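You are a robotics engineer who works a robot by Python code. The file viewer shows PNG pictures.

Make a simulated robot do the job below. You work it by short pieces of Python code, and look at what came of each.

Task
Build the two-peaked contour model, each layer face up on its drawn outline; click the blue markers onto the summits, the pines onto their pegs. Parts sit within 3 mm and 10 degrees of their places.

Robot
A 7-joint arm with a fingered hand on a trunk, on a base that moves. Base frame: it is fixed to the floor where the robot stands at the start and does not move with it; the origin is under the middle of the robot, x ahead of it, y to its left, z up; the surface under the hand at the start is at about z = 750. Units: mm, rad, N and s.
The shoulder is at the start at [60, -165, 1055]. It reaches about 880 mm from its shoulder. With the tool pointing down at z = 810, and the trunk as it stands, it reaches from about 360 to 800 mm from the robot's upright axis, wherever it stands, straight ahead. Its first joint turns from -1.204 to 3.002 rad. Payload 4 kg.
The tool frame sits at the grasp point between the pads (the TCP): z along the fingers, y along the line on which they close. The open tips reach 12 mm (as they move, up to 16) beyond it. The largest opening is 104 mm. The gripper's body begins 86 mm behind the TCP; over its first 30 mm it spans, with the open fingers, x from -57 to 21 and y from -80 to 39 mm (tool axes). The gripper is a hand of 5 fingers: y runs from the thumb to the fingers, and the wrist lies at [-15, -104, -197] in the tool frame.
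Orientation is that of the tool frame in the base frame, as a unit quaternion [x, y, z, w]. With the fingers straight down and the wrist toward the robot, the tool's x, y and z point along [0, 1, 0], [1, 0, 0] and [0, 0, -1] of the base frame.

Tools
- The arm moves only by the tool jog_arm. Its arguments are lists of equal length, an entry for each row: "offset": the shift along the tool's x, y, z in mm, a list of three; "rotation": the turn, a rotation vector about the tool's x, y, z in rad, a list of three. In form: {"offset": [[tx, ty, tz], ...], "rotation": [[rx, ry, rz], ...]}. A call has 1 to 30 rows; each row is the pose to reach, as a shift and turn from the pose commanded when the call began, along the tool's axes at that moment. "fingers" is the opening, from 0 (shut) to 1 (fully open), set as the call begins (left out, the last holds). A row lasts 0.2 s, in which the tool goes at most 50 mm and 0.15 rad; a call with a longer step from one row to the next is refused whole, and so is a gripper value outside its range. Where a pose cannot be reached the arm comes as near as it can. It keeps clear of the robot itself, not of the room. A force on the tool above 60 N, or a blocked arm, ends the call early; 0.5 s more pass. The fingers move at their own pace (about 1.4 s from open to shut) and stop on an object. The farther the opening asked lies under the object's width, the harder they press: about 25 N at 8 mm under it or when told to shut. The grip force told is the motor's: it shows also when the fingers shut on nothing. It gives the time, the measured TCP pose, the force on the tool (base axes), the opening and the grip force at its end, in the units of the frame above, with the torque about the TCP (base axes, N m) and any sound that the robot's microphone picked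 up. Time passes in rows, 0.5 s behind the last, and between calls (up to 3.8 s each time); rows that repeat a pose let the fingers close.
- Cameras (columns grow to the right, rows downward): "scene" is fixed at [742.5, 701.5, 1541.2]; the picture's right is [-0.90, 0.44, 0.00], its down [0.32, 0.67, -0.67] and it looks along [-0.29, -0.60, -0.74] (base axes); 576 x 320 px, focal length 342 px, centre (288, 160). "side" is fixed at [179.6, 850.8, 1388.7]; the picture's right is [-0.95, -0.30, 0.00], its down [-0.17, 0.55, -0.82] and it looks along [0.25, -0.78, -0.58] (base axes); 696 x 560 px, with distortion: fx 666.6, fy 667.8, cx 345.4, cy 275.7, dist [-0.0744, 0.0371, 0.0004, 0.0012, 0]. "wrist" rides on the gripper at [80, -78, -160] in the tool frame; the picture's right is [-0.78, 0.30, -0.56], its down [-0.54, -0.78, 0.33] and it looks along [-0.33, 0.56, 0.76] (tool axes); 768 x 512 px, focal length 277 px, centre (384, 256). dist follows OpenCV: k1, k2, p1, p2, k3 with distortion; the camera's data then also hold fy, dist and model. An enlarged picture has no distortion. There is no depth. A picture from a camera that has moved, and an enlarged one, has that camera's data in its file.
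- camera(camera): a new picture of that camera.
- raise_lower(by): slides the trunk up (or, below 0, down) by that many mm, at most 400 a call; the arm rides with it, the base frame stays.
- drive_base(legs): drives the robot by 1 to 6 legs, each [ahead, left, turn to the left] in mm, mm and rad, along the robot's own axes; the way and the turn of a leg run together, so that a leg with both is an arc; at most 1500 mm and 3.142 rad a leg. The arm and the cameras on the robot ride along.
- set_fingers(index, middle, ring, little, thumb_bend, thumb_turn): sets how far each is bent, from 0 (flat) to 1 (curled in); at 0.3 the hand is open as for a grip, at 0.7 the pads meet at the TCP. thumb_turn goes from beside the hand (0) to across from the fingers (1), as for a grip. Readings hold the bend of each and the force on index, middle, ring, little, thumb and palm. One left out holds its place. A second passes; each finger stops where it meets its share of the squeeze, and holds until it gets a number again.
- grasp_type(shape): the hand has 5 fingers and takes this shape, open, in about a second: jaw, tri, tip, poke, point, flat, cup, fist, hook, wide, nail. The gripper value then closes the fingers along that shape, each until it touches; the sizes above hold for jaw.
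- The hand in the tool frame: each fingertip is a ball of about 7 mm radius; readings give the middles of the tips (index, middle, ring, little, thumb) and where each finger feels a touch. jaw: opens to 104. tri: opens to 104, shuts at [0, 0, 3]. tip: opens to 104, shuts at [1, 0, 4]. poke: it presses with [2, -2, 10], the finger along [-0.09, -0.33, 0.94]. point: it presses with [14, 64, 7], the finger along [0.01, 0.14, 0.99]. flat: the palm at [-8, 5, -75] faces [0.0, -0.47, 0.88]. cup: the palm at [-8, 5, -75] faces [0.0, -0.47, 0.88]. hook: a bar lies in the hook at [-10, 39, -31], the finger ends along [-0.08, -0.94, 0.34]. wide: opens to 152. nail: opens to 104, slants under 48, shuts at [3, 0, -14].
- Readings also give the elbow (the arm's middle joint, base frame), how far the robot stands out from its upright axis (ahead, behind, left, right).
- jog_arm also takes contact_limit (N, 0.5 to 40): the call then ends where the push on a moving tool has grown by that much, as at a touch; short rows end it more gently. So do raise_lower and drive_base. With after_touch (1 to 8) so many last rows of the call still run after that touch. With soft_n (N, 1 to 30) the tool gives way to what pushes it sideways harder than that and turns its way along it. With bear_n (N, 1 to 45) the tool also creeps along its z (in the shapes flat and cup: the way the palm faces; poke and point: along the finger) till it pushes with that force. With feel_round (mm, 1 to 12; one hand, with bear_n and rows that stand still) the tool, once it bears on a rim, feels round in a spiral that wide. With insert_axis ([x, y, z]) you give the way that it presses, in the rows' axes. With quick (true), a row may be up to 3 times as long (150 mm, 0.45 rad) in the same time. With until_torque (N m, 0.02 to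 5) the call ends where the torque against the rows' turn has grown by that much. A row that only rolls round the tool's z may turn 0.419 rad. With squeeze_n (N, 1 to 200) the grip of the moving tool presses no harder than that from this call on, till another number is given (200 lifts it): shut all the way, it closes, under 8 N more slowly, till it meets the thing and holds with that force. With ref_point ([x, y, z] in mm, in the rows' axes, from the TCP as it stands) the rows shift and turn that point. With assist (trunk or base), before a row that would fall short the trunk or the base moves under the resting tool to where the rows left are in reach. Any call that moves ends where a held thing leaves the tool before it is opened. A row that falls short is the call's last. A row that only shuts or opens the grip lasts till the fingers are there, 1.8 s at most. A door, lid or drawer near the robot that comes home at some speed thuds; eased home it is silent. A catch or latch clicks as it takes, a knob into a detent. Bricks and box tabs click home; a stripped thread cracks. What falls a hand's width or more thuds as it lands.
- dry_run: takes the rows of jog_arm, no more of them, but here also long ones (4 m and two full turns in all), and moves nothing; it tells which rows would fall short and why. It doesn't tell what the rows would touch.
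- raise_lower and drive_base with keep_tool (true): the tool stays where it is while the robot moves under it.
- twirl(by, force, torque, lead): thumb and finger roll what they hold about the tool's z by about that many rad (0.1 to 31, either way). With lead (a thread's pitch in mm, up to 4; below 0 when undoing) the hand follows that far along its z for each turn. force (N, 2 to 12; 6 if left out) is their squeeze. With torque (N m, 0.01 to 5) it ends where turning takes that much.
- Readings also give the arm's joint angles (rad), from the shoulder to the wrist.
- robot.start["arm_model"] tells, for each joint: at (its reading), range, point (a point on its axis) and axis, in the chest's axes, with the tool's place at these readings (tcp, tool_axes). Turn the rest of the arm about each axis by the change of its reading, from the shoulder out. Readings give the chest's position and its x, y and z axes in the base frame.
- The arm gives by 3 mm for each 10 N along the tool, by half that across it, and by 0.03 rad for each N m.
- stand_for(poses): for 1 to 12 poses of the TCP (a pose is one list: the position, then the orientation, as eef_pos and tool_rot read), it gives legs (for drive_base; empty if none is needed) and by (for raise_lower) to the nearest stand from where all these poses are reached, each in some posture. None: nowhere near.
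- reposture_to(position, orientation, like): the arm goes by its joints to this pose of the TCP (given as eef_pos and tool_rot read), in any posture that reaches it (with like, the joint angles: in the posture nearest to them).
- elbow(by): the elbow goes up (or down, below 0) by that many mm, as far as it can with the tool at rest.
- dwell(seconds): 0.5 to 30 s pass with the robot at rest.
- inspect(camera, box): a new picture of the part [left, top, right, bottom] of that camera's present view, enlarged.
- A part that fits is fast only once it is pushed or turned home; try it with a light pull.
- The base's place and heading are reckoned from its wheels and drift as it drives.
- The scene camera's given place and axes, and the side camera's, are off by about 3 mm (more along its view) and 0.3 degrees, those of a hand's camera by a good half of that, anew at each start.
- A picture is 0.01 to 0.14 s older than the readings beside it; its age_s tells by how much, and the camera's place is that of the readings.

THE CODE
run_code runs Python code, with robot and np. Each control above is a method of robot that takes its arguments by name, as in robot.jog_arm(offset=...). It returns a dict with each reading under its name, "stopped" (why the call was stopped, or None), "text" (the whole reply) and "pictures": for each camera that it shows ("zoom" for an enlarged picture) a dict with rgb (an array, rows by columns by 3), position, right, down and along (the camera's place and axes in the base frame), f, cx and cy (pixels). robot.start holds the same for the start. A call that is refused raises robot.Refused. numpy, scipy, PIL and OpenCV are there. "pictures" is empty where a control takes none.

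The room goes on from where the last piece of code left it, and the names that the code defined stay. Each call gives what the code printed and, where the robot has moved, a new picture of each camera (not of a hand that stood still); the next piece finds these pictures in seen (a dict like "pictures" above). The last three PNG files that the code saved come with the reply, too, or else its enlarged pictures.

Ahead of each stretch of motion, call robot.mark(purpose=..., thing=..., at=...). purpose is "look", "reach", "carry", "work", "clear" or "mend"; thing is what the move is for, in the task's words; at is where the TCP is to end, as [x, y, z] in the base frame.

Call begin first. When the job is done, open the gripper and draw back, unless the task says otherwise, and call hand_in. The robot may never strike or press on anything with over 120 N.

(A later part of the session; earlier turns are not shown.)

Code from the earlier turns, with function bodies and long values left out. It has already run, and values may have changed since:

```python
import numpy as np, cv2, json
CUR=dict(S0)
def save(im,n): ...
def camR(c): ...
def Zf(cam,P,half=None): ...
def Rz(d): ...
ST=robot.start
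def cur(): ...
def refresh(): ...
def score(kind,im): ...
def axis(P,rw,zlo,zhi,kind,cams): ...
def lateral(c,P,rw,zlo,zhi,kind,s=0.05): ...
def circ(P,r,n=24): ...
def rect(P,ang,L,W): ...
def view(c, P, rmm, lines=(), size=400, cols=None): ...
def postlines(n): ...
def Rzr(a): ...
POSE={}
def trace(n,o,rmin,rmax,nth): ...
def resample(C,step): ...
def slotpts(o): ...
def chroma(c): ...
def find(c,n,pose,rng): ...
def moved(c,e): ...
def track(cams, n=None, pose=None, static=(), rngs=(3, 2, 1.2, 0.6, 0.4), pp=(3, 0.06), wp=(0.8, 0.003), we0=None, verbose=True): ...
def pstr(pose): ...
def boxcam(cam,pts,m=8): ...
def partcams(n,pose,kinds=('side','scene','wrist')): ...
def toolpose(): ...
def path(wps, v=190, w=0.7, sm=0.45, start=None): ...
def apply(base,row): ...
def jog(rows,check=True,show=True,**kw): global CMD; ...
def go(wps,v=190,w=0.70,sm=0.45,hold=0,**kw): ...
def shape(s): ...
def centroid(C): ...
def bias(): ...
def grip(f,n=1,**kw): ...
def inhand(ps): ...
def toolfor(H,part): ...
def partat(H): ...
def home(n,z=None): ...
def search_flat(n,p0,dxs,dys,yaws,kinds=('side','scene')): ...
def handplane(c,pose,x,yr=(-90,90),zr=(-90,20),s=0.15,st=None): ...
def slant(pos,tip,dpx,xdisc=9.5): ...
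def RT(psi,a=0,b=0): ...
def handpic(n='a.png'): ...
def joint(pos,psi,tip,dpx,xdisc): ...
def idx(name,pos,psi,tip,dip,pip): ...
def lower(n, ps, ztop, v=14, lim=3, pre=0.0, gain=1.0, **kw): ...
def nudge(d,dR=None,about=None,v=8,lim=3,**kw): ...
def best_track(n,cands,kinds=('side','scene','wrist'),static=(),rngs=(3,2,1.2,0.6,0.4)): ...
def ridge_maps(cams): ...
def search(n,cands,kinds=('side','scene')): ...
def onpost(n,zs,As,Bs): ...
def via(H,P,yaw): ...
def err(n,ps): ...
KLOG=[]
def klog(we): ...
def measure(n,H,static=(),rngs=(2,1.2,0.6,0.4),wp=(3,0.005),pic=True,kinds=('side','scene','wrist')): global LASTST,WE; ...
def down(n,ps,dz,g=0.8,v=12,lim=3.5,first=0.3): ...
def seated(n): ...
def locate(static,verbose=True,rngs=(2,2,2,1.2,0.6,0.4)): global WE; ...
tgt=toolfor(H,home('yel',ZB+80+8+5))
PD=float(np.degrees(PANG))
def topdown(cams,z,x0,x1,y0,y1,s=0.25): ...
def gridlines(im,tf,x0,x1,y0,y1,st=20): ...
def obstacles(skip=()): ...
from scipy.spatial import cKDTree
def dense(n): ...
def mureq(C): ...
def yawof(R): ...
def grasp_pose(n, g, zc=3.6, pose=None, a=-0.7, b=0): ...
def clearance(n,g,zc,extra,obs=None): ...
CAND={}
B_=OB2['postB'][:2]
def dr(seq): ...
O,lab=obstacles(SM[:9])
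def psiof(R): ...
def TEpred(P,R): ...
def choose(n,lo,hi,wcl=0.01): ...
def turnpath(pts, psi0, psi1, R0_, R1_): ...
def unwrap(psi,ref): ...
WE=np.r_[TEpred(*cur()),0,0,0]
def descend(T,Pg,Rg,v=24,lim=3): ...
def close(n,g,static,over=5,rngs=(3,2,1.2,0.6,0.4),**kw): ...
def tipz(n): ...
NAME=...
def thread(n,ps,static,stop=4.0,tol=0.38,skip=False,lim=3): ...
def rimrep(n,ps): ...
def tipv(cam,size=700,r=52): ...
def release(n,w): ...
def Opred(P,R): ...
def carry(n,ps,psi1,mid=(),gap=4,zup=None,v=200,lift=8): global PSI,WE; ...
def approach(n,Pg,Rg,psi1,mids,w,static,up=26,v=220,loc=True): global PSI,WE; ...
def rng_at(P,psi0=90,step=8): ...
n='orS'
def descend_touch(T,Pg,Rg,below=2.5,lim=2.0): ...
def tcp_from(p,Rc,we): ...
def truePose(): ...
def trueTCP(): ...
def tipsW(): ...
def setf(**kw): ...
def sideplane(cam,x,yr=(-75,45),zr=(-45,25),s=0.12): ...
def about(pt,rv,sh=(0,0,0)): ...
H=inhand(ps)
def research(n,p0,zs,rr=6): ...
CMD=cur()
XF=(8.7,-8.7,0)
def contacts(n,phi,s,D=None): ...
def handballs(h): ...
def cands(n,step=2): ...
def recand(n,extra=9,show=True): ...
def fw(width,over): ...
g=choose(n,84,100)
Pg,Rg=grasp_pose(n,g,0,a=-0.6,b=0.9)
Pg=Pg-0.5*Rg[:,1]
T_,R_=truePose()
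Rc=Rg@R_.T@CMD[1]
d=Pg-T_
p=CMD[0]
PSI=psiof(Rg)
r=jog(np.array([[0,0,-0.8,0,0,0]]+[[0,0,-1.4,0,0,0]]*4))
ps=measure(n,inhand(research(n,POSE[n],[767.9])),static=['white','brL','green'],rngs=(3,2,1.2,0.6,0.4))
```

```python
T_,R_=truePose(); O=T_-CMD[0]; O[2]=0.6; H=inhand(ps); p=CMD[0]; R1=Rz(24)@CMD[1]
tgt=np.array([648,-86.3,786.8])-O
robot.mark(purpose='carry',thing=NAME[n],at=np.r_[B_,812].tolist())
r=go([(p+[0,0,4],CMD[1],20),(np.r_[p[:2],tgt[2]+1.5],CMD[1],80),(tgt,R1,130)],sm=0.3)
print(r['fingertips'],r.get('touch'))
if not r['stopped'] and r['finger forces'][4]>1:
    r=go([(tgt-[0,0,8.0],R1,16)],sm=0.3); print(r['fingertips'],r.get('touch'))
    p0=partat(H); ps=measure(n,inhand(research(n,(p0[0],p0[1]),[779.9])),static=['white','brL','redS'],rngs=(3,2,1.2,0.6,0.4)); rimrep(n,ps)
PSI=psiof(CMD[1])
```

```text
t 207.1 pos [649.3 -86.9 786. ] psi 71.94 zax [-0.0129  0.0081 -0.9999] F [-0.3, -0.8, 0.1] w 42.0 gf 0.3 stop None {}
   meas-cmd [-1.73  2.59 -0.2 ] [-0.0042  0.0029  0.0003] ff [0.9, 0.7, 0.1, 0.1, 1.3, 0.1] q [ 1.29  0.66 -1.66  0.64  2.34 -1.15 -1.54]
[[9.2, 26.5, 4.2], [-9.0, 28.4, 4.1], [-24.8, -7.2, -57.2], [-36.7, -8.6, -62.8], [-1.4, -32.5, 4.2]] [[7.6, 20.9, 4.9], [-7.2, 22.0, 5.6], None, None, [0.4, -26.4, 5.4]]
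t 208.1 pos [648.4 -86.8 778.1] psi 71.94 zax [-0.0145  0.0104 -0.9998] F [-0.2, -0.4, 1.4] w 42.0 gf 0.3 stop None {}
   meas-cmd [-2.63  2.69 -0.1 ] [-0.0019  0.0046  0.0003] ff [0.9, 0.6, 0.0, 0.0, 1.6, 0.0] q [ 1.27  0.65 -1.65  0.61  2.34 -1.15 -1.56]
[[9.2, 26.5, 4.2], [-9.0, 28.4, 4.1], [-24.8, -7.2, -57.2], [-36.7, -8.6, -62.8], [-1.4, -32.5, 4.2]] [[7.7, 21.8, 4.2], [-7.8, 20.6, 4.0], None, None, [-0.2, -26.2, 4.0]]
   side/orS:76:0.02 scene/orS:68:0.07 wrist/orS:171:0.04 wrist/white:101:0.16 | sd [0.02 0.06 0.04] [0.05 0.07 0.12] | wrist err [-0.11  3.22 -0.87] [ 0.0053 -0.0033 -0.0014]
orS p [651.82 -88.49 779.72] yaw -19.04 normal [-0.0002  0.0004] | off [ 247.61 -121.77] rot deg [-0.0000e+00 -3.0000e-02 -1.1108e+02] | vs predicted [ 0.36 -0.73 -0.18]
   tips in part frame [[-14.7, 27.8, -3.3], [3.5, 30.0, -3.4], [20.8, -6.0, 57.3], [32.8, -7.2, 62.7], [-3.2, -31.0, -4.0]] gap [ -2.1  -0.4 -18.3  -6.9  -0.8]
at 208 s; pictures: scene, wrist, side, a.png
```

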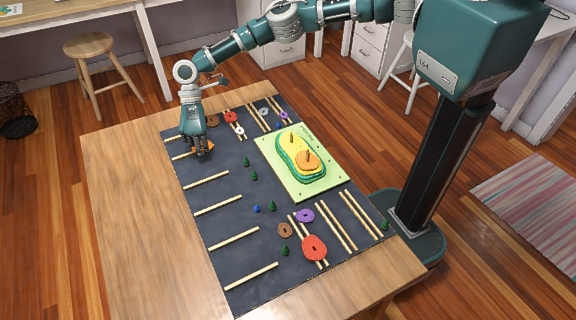

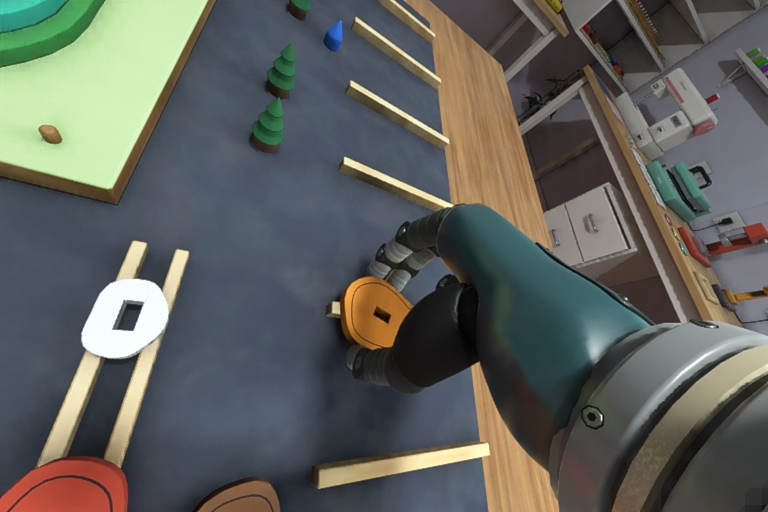

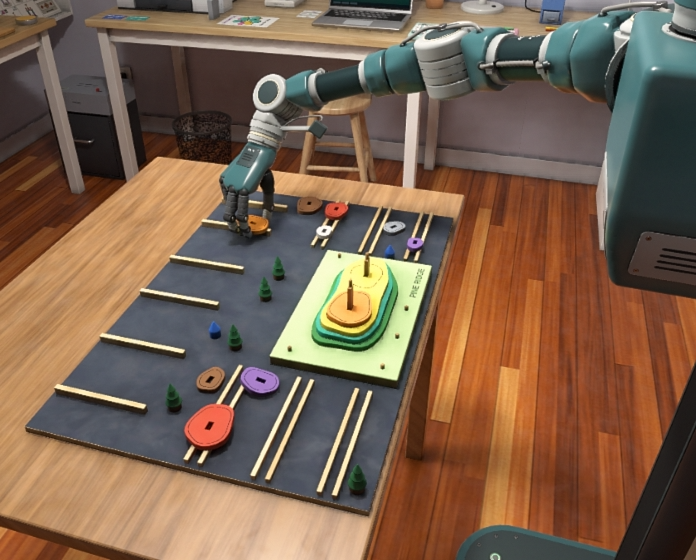

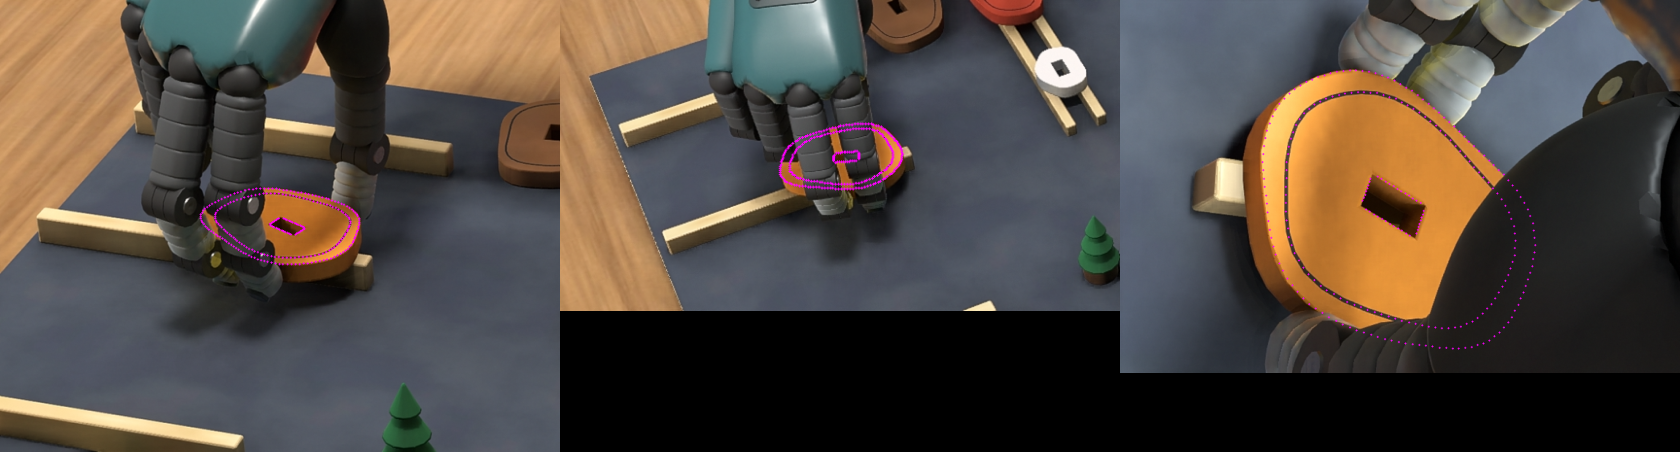

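```python
r=grip(fw(g['w'],7.5),2); print(r.get('touch'))
ps=measure(n,inhand(ps),static=['white','brL','redS'],pic=False); rimrep(n,ps)
assert r['finger forces'][4]>2.5
def carry(n,ps,psi1,mid=(),gap=4,zup=None,v=200,lift=8):
    global PSI,WE
    T,Rt=truePose(); Ht=(Rt.T@(ps[0]-T),Rt.T@ps[1]); P1,R1=toolfor(Ht,home(n,tipz(n)+8+gap)); P1=P1-Opred(P1,R1)
    p1=unwrap(psiof(R1),psi1); p=CMD[0]; zup=zup or P1[2]+12
    robot.mark(purpose='carry',thing=NAME[n],at=(P1+[0,0,home(n)[0][2]-(tipz(n)+8+gap)]).tolist())
    pts=[(p+[0,0,lift],0,35),(p+[0,0,30],0.0,130)]+list(mid)+[(np.r_[P1[:2]+0.1*(p-P1)[:2]*min(1,200/np.linalg.norm((p-P1)[:2])),zup],0.97),(P1,1,80)]
    r=go(turnpath(pts,PSI,p1,CMD[1],R1),v=v); PSI=p1
    WE=np.r_[TEpred(*cur()),0,0,0]; Tn,Rn=truePose()
    return inhand((Tn+Rn@Ht[0],Rn@Ht[1]))
for l in KLOG: l['eef']=tcp_from(l['p'],l['R'],l['we'])[2]
def klog(we):
    c=CUR['wrist']; l=dict(p=c['position'].copy(),R=camR(c),we=we.copy(),Rt=cur()[1],q=np.array(ST['joint angles'])); l['eef']=tcp_from(l['p'],l['R'],we)[2]; KLOG.append(l)
H=carry(n,ps,184,mid=[([540,-35,850],0.4)])
STAT=['yel','orL','gray','puS','white']
ps=measure(n,H,static=STAT,rngs=(3,3,2,1.2,0.6,0.4)); rimrep(n,ps)
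```

```text
t 209.3 pos [648.3 -87.3 777.9] psi 71.94 zax [-0.0126  0.0101 -0.9999] F [-0.1, -0.6, -0.5] w 40.7 gf 5.2 stop None {}
   meas-cmd [-2.73  2.19 -0.3 ] [-0.0022  0.0026  0.0003] ff [3.6, 2.9, 0.0, 0.1, 6.4, 0.0] q [ 1.27  0.65 -1.65  0.61  2.34 -1.15 -1.56]
   tips [[9.2, 26.5, 4.2], [-8.9, 27.1, 4.2], [-24.5, -6.1, -63.5], [-35.9, -6.9, -68.9], [-0.3, -32.2, 2.9]]
[[8.3, 22.9, 4.3], [-8.1, 21.1, 4.0], None, None, [-0.2, -26.4, 3.4]]
   side/orS:77:0.03 scene/orS:63:0.07 wrist/orS:156:0.04 wrist/white:102:0.14 | sd [0.02 0.06 0.04] [0.06 0.07 0.13] | wrist err [-0.03  3.99 -0.53] [ 0.0009 -0.0034 -0.001 ]
orS p [651.58 -88.91 779.78] yaw -19.57 normal [-0.0008  0.0001] | off [ 247.38 -122.19] rot deg [ 4.0000e-02 -4.0000e-02 -1.1161e+02] | vs predicted [-0.24 -0.43  0.06]
   tips in part frame [[-14.8, 27.7, -3.6], [3.3, 28.8, -3.9], [20.7, -4.3, 63.4], [32.2, -4.9, 68.7], [-3.8, -30.7, -2.7]] gap [ -2.1  -1.6 -19.2  -8.2  -1.1]
t 214.4 pos [402.5  27.9 849.2] psi -176.84 zax [-0.0053 -0.0143 -0.9999] F [-0.5, 0.2, -0.5] w 42.1 gf 8.9 stop None {}
   meas-cmd [-1.75  1.5  -1.75] [ 0.0003  0.001  -0.0055] ff [4.4, 4.1, 0.0, 0.1, 8.5, 0.0] q [ 1.47  0.76 -1.8   1.72  1.95 -1.71 -2.25]
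   side/orS:71:0.02 scene/orS:74:0.04 wrist/orS:164:0.02 wrist/yel:154:0.11 wrist/orL:196:0.05 wrist/gray:185:0.17 wrist/puS:97:0.14 wrist/white:26:0.17 | sd [0.01 0.02 0.02] [0.04 0.05 0.08] | wrist err [-4.22  5.6   0.64] [-0.0005 -0.0001  0.0004]
orS p [402.44  34.14 852.07] yaw 91.48 normal [-0.0041 -0.0106] | off [-1.73  0.94] rot deg [ 0.61 -0.23 -0.56] | vs predicted [-0.54  1.93  1.12]
   tips in part frame [[-14.9, 27.6, -3.9], [2.0, 27.7, -4.0], [22.3, -2.5, 63.6], [33.5, -4.6, 69.9], [-3.4, -30.3, -3.9]] gap [ -2.2  -2.9 -18.3  -7.   -1.5]
at 214 s; pictures: scene, wrist, side, a.png
```

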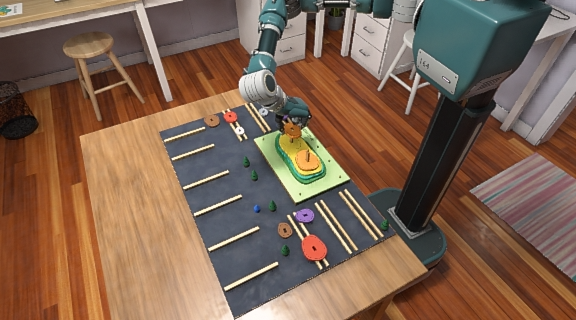

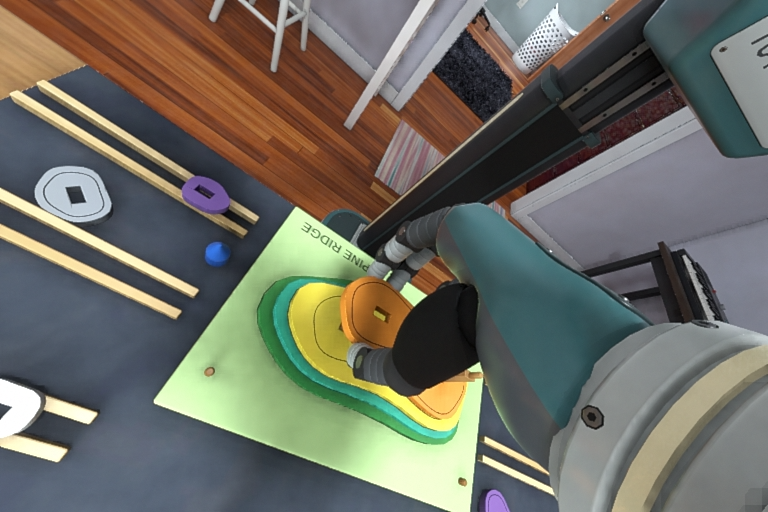

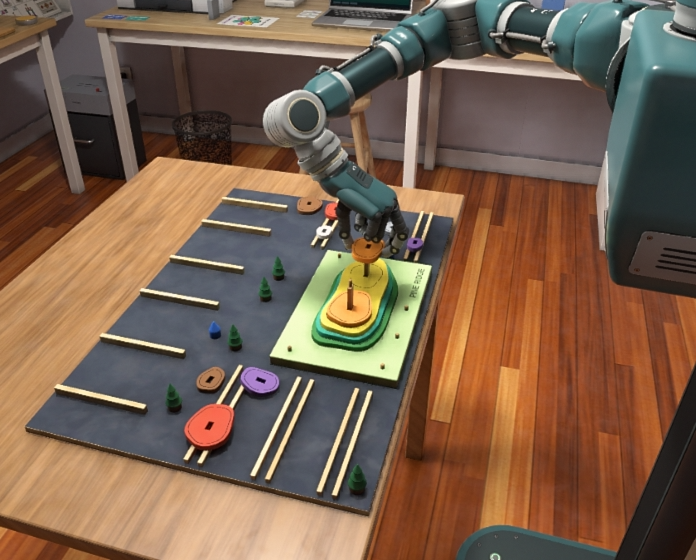

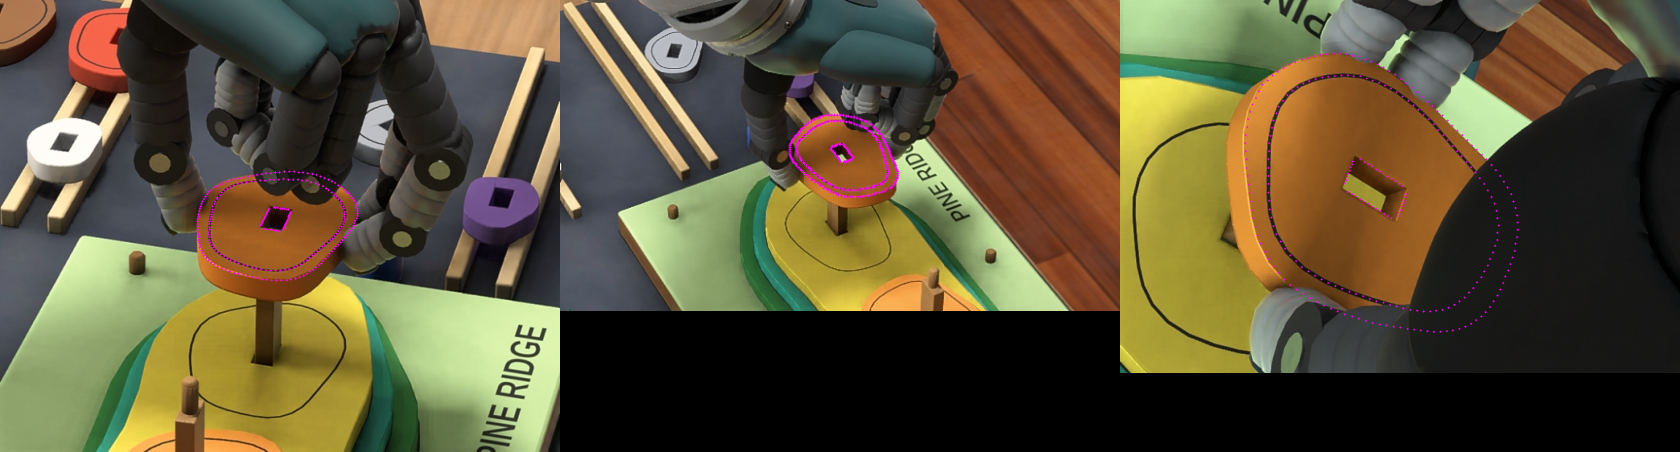

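```python
def thread(n,ps,static,stop=5.0,skip=False,lim=2.5):
    tz=tipz(n); sh=tz-11.5
    if not skip:
        H=lower(n,ps,sh+8+2.6,v=14,pre=1.2,lim=3)
        if ST['stopped']: print('STOPPED over pin'); return measure(n,H,static=static),False
        ps=measure(n,H,static=static,pic=False)
    for k in range(2):
        e,a=err(n,ps)
        if np.abs(e).max()<0.95 and abs(a[2])<2 and np.hypot(*a[:2])<3: break
        H=inhand(ps); dz=np.clip(sh+8+1.6-ps[0][2],-1,1)
        big=abs(a[2])>1.2 or np.hypot(*a[:2])>2
        nudge(np.r_[-0.85*e,dz],dR=-a if big else None,about=ps[0]-8*ps[1][:,2],v=4,lim=3); ps=measure(n,H,static=static,pic=False)
    else:
        e,a=err(n,ps)
        if np.abs(e).max()>1.1: print('not centred'); return ps,False
    H=down(n,ps,ps[0][2]-home(n)[0][2]-stop,g=0.8,v=16,lim=lim,first=float(np.clip(ps[0][2]-8-sh-1.2,0.3,1.0))); ok=not ST['stopped']
    ps=measure(n,H,static=static,rngs=(3,2,1.2,0.6,0.4)); rimrep(n,ps); return ps,ok
ps,ok=thread(n,ps,STAT,stop=5.0)
```

```text
t 216.4 pos [404.2  26.6 838.8] psi -176.04 zax [-0.0104 -0.0258 -0.9996] F [-0.3, 0.5, 0.1] w 42.1 gf 9.4 stop None {}
   meas-cmd [-1.88  1.05  0.86] [-0.0006  0.0023 -0.0011] ff [4.4, 4.1, 0.0, 0.1, 8.4, 0.0] q [ 1.45  0.74 -1.8   1.69  1.93 -1.71 -2.26]
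    [[8.1, 22.0, 4.3], [-8.4, 21.8, 3.0], None, None, [0.4, -26.5, 2.7]]
   side/orS:70:0.02 scene/orS:68:0.04 wrist/orS:164:0.03 wrist/yel:136:0.10 wrist/orL:237:0.06 wrist/gray:185:0.18 wrist/puS:97:0.15 wrist/white:16:0.18 | sd [0.01 0.02 0.02] [0.04 0.05 0.08] | wrist err [-3.99  4.3   0.53] [-0.0013 -0.0001  0.0019]
orS p [404.48  34.25 839.27] yaw 92.21 normal [ 0.0003 -0.0004] | off [0.27 0.97] rot deg [0.03 0.02 0.17] | vs predicted [0.27 0.97 0.28]
t 217.6 pos [403.7  25.7 836.3] psi -176.04 zax [-0.0104 -0.0258 -0.9996] F [0.3, 0.0, -0.3] w 42.1 gf 8.5 stop None {}
   meas-cmd [-2.15  0.97 -0.64] [-0.0006  0.0023 -0.0011] ff [4.5, 4.1, 0.1, 0.0, 8.4, 0.0] q [ 1.45  0.74 -1.8   1.69  1.93 -1.71 -2.26]
    [[8.1, 21.5, 4.0], [-7.0, 21.2, 3.2], None, None, [-0.1, -26.5, 3.4]]
   side/orS:71:0.02 scene/orS:68:0.04 wrist/orS:172:0.03 wrist/yel:136:0.10 wrist/orL:244:0.06 wrist/gray:185:0.17 wrist/puS:96:0.14 wrist/white:16:0.18 | sd [0.01 0.02 0.02] [0.04 0.05 0.08] | wrist err [-4.53  4.54  0.01] [-0.0023  0.0002  0.0001]
orS p [403.71  33.26 838.06] yaw 92.18 normal [0.0003 0.0003] | off [-0.5  -0.03] rot deg [-0.02  0.01  0.14] | vs predicted [-0.54 -0.17 -0.21]
t 220.3 pos [403.5  26.6 812.1] psi -176.04 zax [-0.0104 -0.0258 -0.9996] F [-0.1, 0.6, -0.1] w 41.0 gf 5.5 stop None {}
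   meas-cmd [-2.73  1.86  0.34] [-0.0008  0.0026  0.0008] ff [4.0, 2.9, 0.0, 0.1, 6.6, 0.0] q [ 1.42  0.72 -1.84  1.66  1.91 -1.66 -2.29]
    [[8.0, 22.1, 4.0], [-7.6, 21.0, 4.8], None, None, [0.9, -25.2, 3.9]]
   side/orS:62:0.02 scene/orS:63:0.04 wrist/orS:165:0.04 wrist/yel:96:0.10 wrist/orL:236:0.07 wrist/gray:185:0.15 wrist/puS:95:0.12 | sd [0.01 0.02 0.02] [0.04 0.06 0.09] | wrist err [-4.08  2.65  0.07] [ 0.001   0.0016 -0.0004]
orS p [404.39  32.77 813.01] yaw 91.75 normal [ 0.0167 -0.0195] | off [ 0.05 -0.36] rot deg [ 1.12  0.96 -0.28] | vs predicted [ 0.28 -0.51  0.13]
   tips in part frame [[-14.1, 26.9, -4.0], [1.5, 29.3, -3.6], [23.7, -1.0, 63.6], [35.0, -2.9, 69.7], [-4.2, -30.4, -2.3]] gap [ -3.1  -1.3 -17.2  -5.8  -1.4]
at 220 s; pictures: scene, wrist, side, a.png
```

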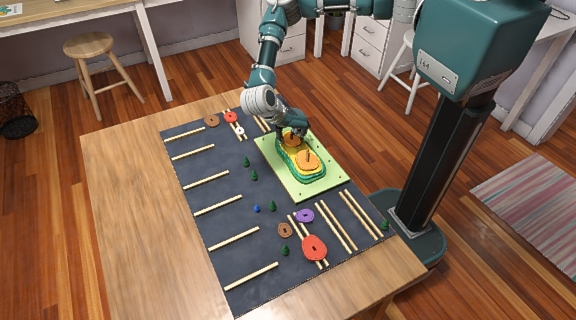

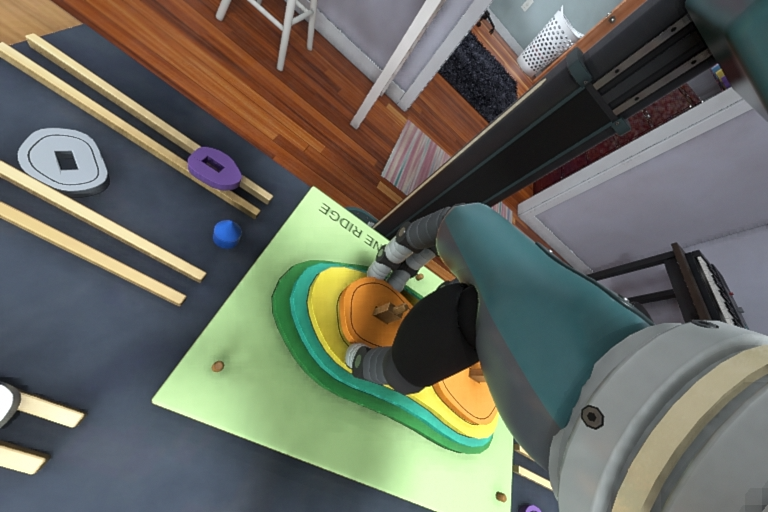

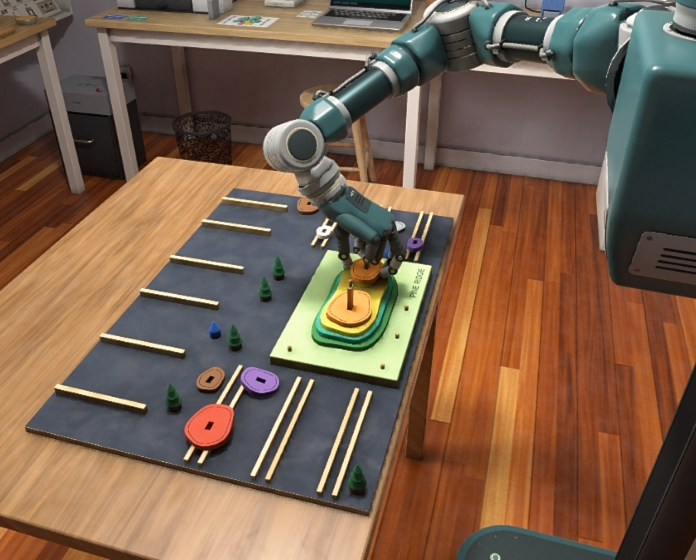

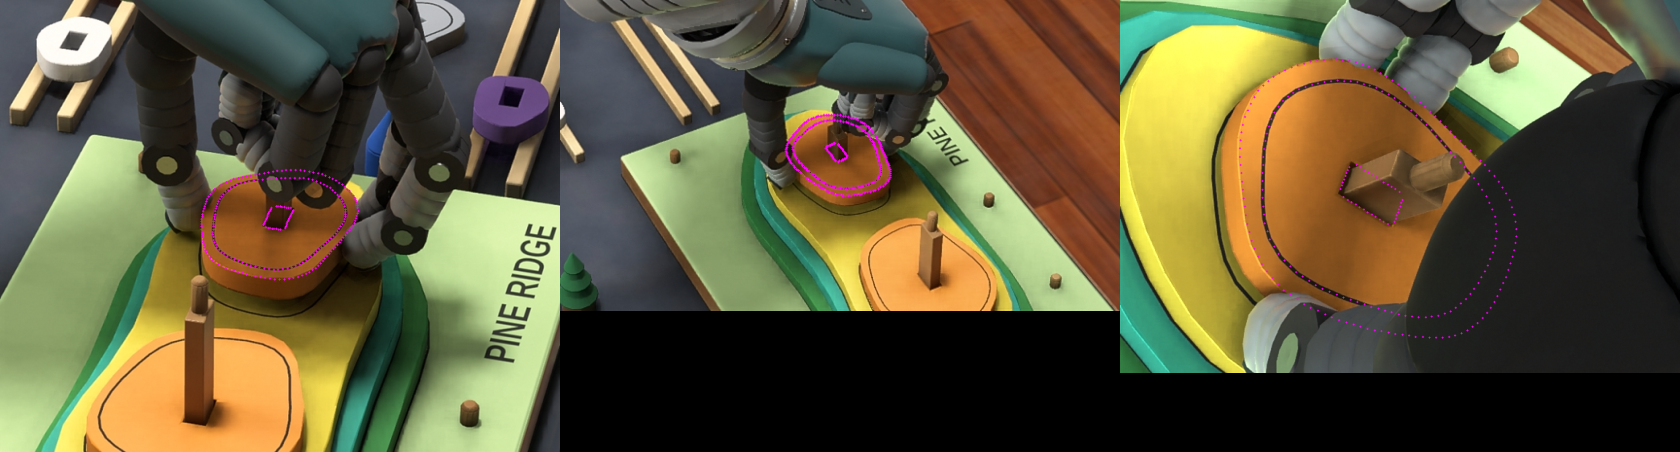

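```python
ps=release(n,57)
save(np.hstack([view(Zf('side',ps[0]),ps[0],45,size=500),view(Zf('scene',ps[0]),ps[0],45,size=500),view(moved(Zf('wrist',ps[0],90),WE),ps[0],45,size=500)]),'a.png')
for m in('redS','redL'): print(m); recand(m,8)
```

```text
t 221.9 pos [404.   27.  811.6] psi -176.04 zax [-0.0104 -0.0258 -0.9996] F [0.0, 0.6, 0.0] w 57.1 gf 0.0 stop None {}
   meas-cmd [-2.23  2.26 -0.16] [-0.0008  0.0026  0.0008] ff [0.0, 0.0, 0.1, 0.1, 0.1, 0.0] q [ 1.42  0.72 -1.84  1.66  1.91 -1.66 -2.3 ]
   tips [[8.9, 34.8, 3.8], [-7.4, 33.9, 4.0], [-25.6, -6.3, -58.1], [-36.5, -8.4, -62.7], [0.3, -36.1, 2.9]]
   side/orS:68:0.02 scene/orS:66:0.03 | sd [0.02 0.04 0.03] [0.05 0.09 0.13] | wrist err [0. 0. 0.] [0. 0. 0.]
seated? orS dz -0.09 off [0.05 0.11] rot [-0.05 -0.01 -0.67]
redS
   phi 4 pick 96 place 96 s -2.0 w 52.5 mu 0.03 dy -0.3 normals -22 20 -2 -1.7 rail
   phi 16 pick 108 place 108 s 1.0 w 50.9 mu 0.08 dy -0.7 normals -29 24 4 -1.9 rail
   phi 22 pick 114 place 114 s 4.0 w 50.4 mu 0.06 dy 0.5 normals -23 30 6 -1.1 rail
   phi 30 pick 122 place 122 s 6.0 w 49.8 mu 0.15 dy -0.1 normals -31 30 9 -1.8 rail
   phi 78 pick 170 place 170 s 1.0 w 40.9 mu 0.16 dy -0.0 normals -7 4 11 0.9 brL
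   phi 84 pick 176 place 176 s -1.0 w 40.7 mu 0.03 dy 0.1 normals -12 13 4 1.2 brL
   phi 94 pick 186 place 186 s -3.0 w 40.4 mu 0.01 dy -0.0 normals -16 15 -0 2.1 brL
   phi 102 pick 194 place 194 s -3.0 w 40.4 mu 0.01 dy 0.2 normals -18 15 -3 3.9 brL
   phi 110 pick 202 place 202 s -4.0 w 40.6 mu 0.05 dy -0.3 normals -15 15 -5 4.5 rail
   phi 154 pick -114 place 246 s -2.0 w 49.9 mu 0.14 dy 0.3 normals -25 18 -10 -1.8 rail
   phi 166 pick -102 place 258 s 0.0 w 51.5 mu 0.09 dy 0.1 normals -23 26 -5 -2.0 rail
   phi 170 pick -98 place 262 s 1.0 w 51.9 mu 0.04 dy 0.3 normals -24 25 -2 -2.1 rail
   phi 186 pick -82 place -82 s 4.0 w 52.6 mu 0.01 dy 0.6 normals -17 28 2 -2.0 rail
   phi 190 pick -78 place -78 s 2.0 w 52.8 mu 0.02 dy -0.9 normals -16 18 -0 -2.0 rail
   phi 200 pick -68 place -68 s 0.0 w 52.2 mu 0.07 dy -0.9 normals -12 6 4 -2.0 rail
   phi 238 pick -30 place -30 s 2.0 w 42.4 mu 0.18 dy -0.2 normals -24 26 13 0.3 brL
   phi 242 pick -26 place -26 s 3.0 w 41.8 mu 0.12 dy 0.1 normals -22 25 9 0.5 brL
   phi 252 pick -16 place -16 s 4.0 w 41.0 mu 0.04 dy -0.2 normals -15 26 5 0.9 brL
   phi 268 pick 0 place 0 s 4.0 w 40.6 mu 0.01 dy -0.1 normals -13 12 -1 0.3 brL
   phi 276 pick 8 place 8 s 1.0 w 40.9 mu 0.03 dy -0.1 normals -7 8 -4 0.8 brL
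   phi 282 pick 14 place 14 s 0.0 w 41.2 mu 0.06 dy 0.7 normals -2 9 -3 1.4 brL
   phi 348 pick 80 place 80 s -4.0 w 52.4 mu 0.17 dy 0.2 normals -20 17 -12 -2.0 rail
   phi 358 pick 90 place 90 s -3.0 w 52.9 mu 0.01 dy -0.0 normals -25 18 -3 -1.8 rail
redL
   phi 6 pick 98 place 98 s -2.0 w 67.6 mu 0.04 dy -0.2 normals -20 17 2 -1.2 rail
   phi 14 pick 106 place 106 s 0.0 w 67.3 mu 0.02 dy 0.1 normals -18 17 1 -2.1 rail
   phi 20 pick 112 place 112 s 0.0 w 66.8 mu 0.08 dy -0.6 normals -16 19 6 -1.8 rail
   phi 58 pick 150 place 150 s 2.0 w 57.6 mu 0.19 dy -0.8 normals -17 17 13 7.5 rail
   phi 64 pick 156 place 156 s 3.0 w 56.5 mu 0.11 dy -0.4 normals -22 13 5 9.4 rail
   phi 74 pick 166 place 166 s 5.0 w 55.3 mu 0.04 dy -0.0 normals -14 15 3 12.2 rail
   phi 86 pick 178 place 178 s 5.0 w 55.0 mu 0.02 dy -0.0 normals -14 12 -0 15.3 rail
   phi 94 pick 186 place 186 s 3.0 w 55.2 mu 0.02 dy -0.2 normals -8 6 -1 15.6 rail
   phi 100 pick 192 place 192 s 2.0 w 55.5 mu 0.05 dy 0.4 normals -7 11 -4 14.3 rail
   phi 146 pick 238 place 238 s -7.0 w 64.7 mu 0.09 dy 0.3 normals -21 25 -5 -1.7 rail
   phi 152 pick -116 place 244 s -5.0 w 65.3 mu 0.06 dy -0.1 normals -23 24 -3 -1.7 rail
   phi 168 pick -100 place 260 s 2.0 w 67.8 mu 0.06 dy 0.5 normals -18 30 -2 -2.0 rail
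   phi 174 pick -94 place 266 s 4.0 w 68.3 mu 0.02 dy 0.5 normals -11 18 1 0.4 rail
   phi 180 pick -88 place -88 s 3.0 w 68.5 mu 0.01 dy -0.5 normals -12 13 -1 -1.7 rail
   phi 190 pick -78 place -78 s 4.0 w 68.1 mu 0.06 dy -0.0 normals -11 9 5 -2.1 rail
   phi 200 pick -68 place -68 s 4.0 w 66.8 mu 0.12 dy -0.0 normals -18 13 8 -1.2 rail
   phi 212 pick -56 place -56 s 6.0 w 64.4 mu 0.14 dy -0.3 normals -20 16 9 -1.8 rail
   phi 258 pick -10 place -10 s 0.0 w 55.5 mu 0.10 dy -0.2 normals -6 6 8 11.0 pine1
   phi 266 pick -2 place -2 s -4.0 w 55.2 mu 0.01 dy -0.3 normals -9 10 0 14.9 pine1
   phi 270 pick 2 place 2 s -4.0 w 55.1 mu 0.03 dy -0.0 normals -16 13 -0 16.4 rail
   phi 284 pick 16 place 16 s -4.0 w 54.9 mu 0.01 dy -0.3 normals -22 15 -2 13.1 rail
   phi 290 pick 22 place 22 s -3.0 w 55.2 mu 0.06 dy -0.1 normals -16 16 -5 11.4 rail
   phi 326 pick 58 place 58 s 3.0 w 65.6 mu 0.15 dy 0.8 normals -5 19 -7 -0.8 rail
   phi 330 pick 62 place 62 s 0.0 w 66.0 mu 0.19 dy 0.4 normals -7 9 -12 -1.8 rail
   phi 342 pick 74 place 74 s -3.0 w 67.7 mu 0.02 dy 0.9 normals -14 12 -3 -0.1 rail
   phi 358 pick 90 place 90 s -3.0 w 68.2 mu 0.03 dy -0.0 normals -15 20 3 -2.1 rail
at 222 s; pictures: scene, wrist, side, a.png
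```

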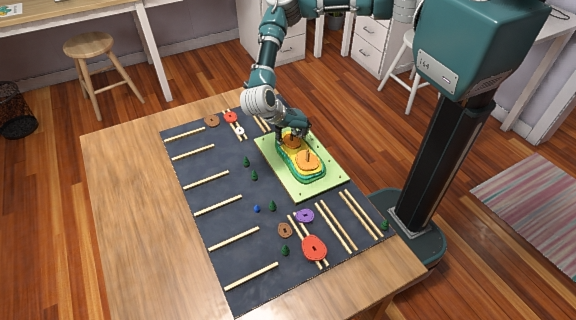

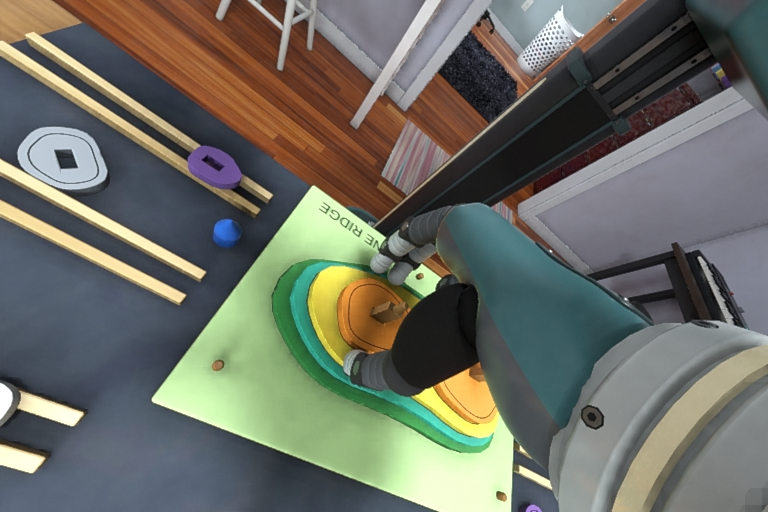

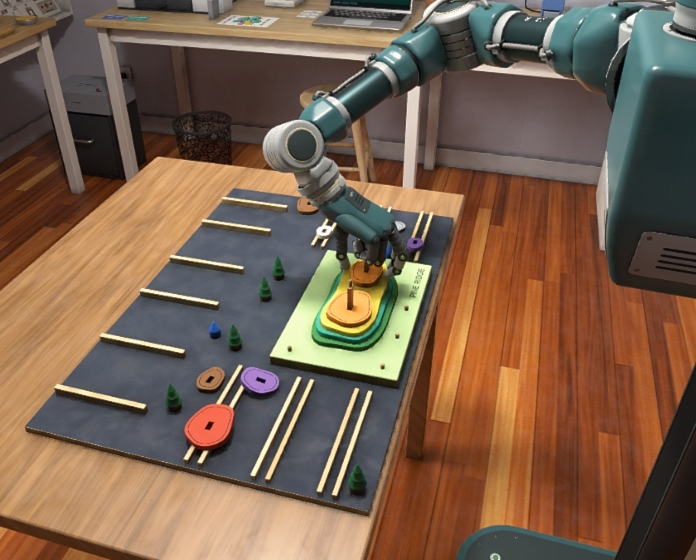

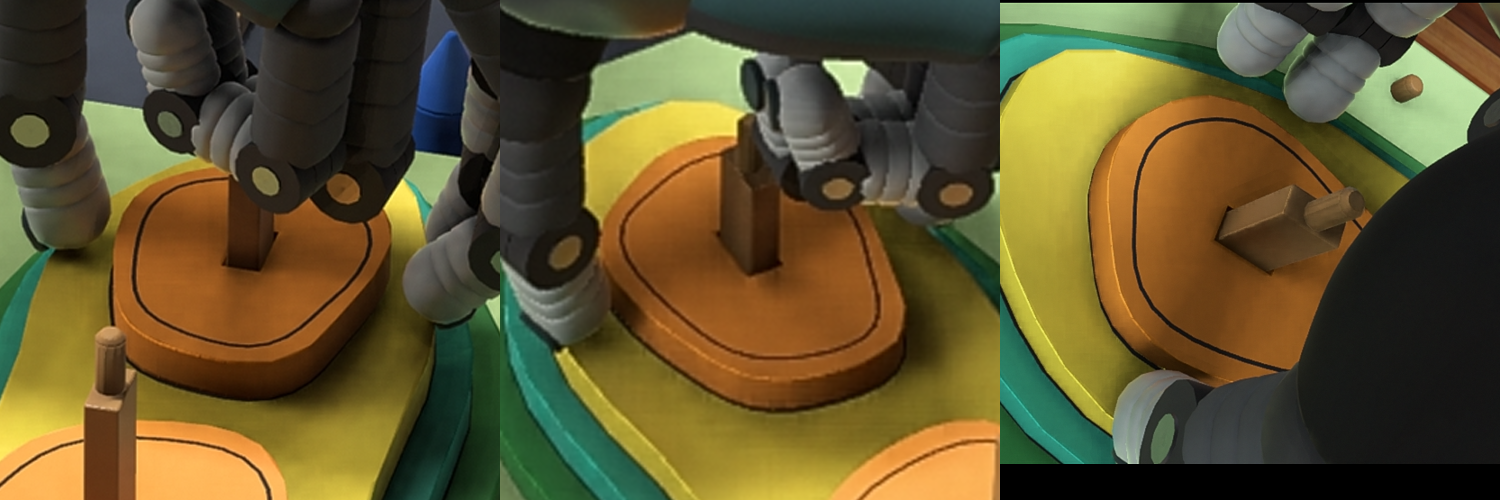

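```python
def fw(width,over): return (width-1.5-over)/103
def descend(T,Pg,Rg,v=24,lim=3):
    T,Rt=truePose(); Rc=Rg@Rt.T@CMD[1]; d=Pg-T; p=CMD[0]
    r=go([(p+d*[1,1,0.45],Rc,v),(p+d,Rc,v)],sm=0.35,contact_limit=lim); return r
n='redS'; g=choose(n,274,284); Pg,Rg=grasp_pose(n,g,2.9,a=-0.6,b=0.3); Pg=Pg-0.4*Rg[:,1]; p=CMD[0]
T=approach(n,Pg,Rg,12,[(p+[0,0,36],0,150),(p+[8,-14,54],0.1),([470,-90,860],0.55)],g['w']+8,['redS','brL','white','gray'],up=24)
rimrep(n,POSE[n]); save(tipv('wrist',600,70),'a.png')
```

```text
redS {'phi': 276.0, 's': 2.0, 'dy': 0.1, 'mu': 0.03, 'w': 40.92, 'yc': -0.02, 'nt': -1.24, 'ni': -5.02, 'nm': 8.33, 'cl': (np.float64(0.5), np.str_('brL'))}
t 227.5 pos [ 528.7 -193.4  799.3] psi 8.19 zax [ 1.e-02 -7.e-04 -1.e+00] F [-0.1, 0.2, 0.1] w 47.4 gf 0.2 stop None {}
   meas-cmd [-1.51  0.61 -0.28] [-0.0074 -0.0003  0.0022] ff [0.0, 0.1, 0.0, 0.1, 0.0, 0.0] q [ 1.44  1.35 -1.93  1.67  1.19 -0.46  0.43]
   wrist/redS:303:0.08 wrist/brL:196:0.06 wrist/white:103:0.10 wrist/gray:138:0.17 | sd [3. 3. 3.] [3.44 3.44 3.44] | wrist err [ 0.68  1.63 -0.44] [-0.0006 -0.0001  0.0009]
   TCP error by wrist camera [ 0.75  1.61 -0.4 ] 740
   to go [  0.37  -1.05 -24.01] [[8.7, 31.2, 4.6], [-8.2, 30.9, 4.1], [-24.9, -7.2, -55.2], [-35.7, -7.9, -61.8], [-0.1, -31.9, 3.4]]
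   tips in part frame [[11.0, -29.6, 20.5], [-5.9, -31.1, 21.0], [-26.5, 5.6, 79.9], [-37.4, 5.3, 86.5], [-4.5, 32.3, 21.1]] gap [ 3.8  3.2 -5.   5.6  4.5]
at 227 s; pictures: scene, wrist, side, a.png
```

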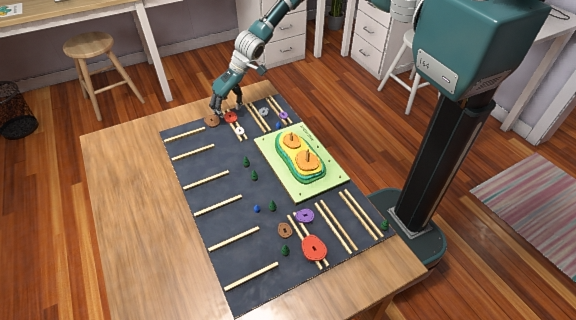

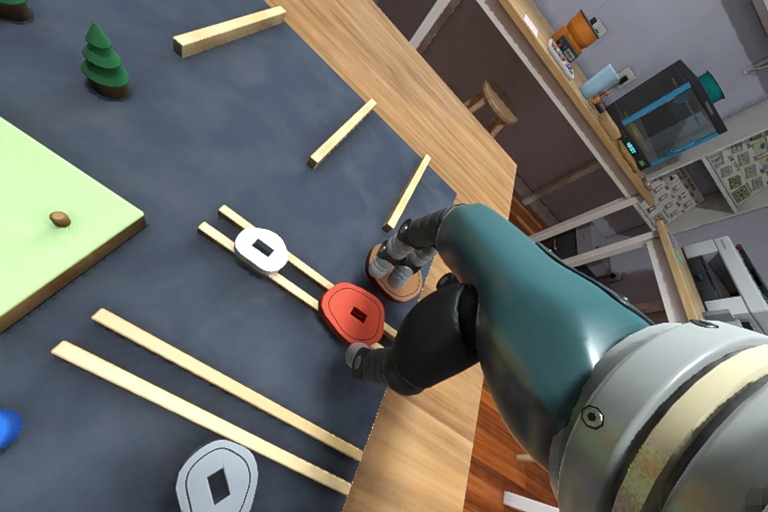

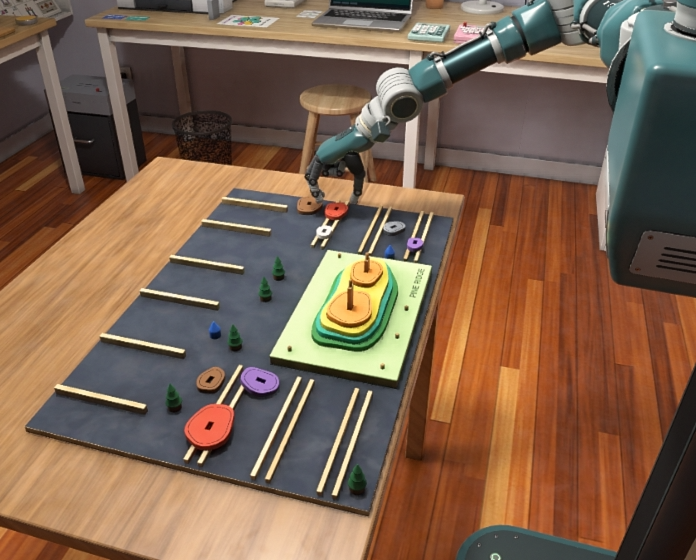

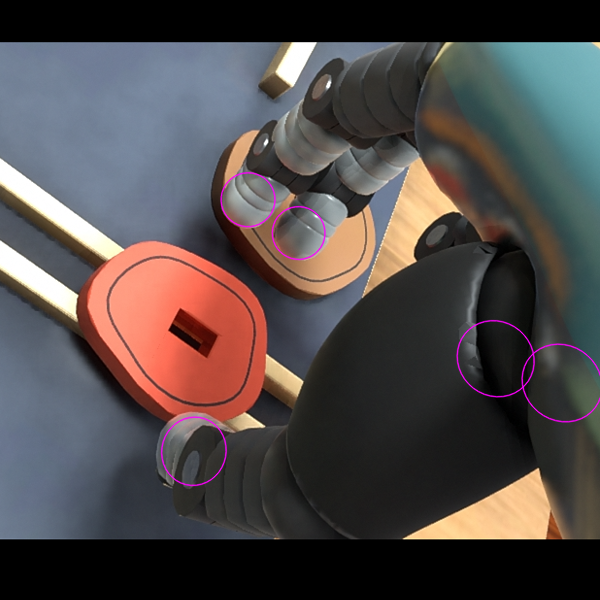

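```python
r=descend(T,Pg,Rg,lim=2.5); print(r.get('touch'))
ST_=['brL','white','gray']
locate([n]+ST_); T=trueTCP(); print('left',Pg-T); rimrep(n,POSE[n])
if not r['stopped'] and np.abs(Pg-T).max()<2.2: ps=close(n,g,ST_,over=7.2); print(ST.get('touch'))
```

```text
t 229.2 pos [ 530.1 -192.9  775.1] psi 8.18 zax [ 0.0133  0.0123 -0.9998] F [-0.2, -0.2, 0.0] w 47.4 gf 0.0 stop None {}
   meas-cmd [-0.48  2.16 -0.47] [-0.0003 -0.0039  0.0034] ff [0.0, 0.0, 0.0, 0.0, 0.0, 0.0] q [ 1.38  1.31 -1.94  1.62  1.17 -0.39  0.45]
None
   wrist/redS:276:0.08 wrist/brL:171:0.05 wrist/white:103:0.14 wrist/gray:104:0.18 | sd [3. 3. 3.] [3.44 3.44 3.44] | wrist err [-1.03  1.81  0.09] [ 0.0007 -0.0021  0.0014]
   TCP error by wrist camera [-0.6   2.04  0.24] 654
left [ 0.13927259 -0.92435336 -0.18200028]
   tips in part frame [[10.9, -29.8, -3.1], [-5.9, -31.3, -2.8], [-27.2, 5.6, 55.9], [-38.1, 5.2, 62.4], [-4.6, 32.0, -2.9]] gap [ 4.   3.5 -4.4  6.3  4.3]
t 230.8 pos [ 530.2 -193.   775.4] psi 8.18 zax [ 0.0133  0.0123 -0.9998] F [-0.2, 0.4, 0.1] w 35.2 gf 7.7 stop None {}
   meas-cmd [-0.38  2.06 -0.17] [-0.0003 -0.0039  0.0034] ff [5.5, 5.2, 0.1, 0.0, 10.1, 0.1] q [ 1.38  1.31 -1.93  1.62  1.17 -0.39  0.45]
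   tips [[8.6, 23.8, 3.8], [-9.2, 25.5, 3.6], [-24.9, -6.3, -63.1], [-35.6, -7.1, -68.3], [-0.1, -25.9, 3.8]]
   side/redS:140:0.06 scene/redS:125:0.10 wrist/redS:252:0.08 wrist/brL:171:0.06 wrist/white:103:0.10 wrist/gray:104:0.17 | sd [0.02 0.02 0.02] [0.04 0.07 0.1 ] | wrist err [-0.8   2.16 -0.03] [-0.0013 -0.0008  0.0013]
redS p [ 527.32 -191.    776.15] yaw 94.89 normal [ 0.0063 -0.0039] | off [ 123.06 -224.25] rot deg [0.23 0.35 2.85] | vs predicted [-0.02 -0.74  0.22]
   tips in part frame [[9.5, -23.1, -2.4], [-8.2, -25.8, -2.2], [-25.9, 6.3, 63.8], [-36.6, 6.5, 69.0], [-2.1, 26.0, -3.4]] gap [-2.9 -1.9 -5.5  5.  -1.7]
[[7.7, 20.1, 3.7], [-7.4, 20.6, 3.8], None, None, [-0.5, -21.0, 2.9]]
at 231 s; pictures: scene, wrist, side, a.png
```

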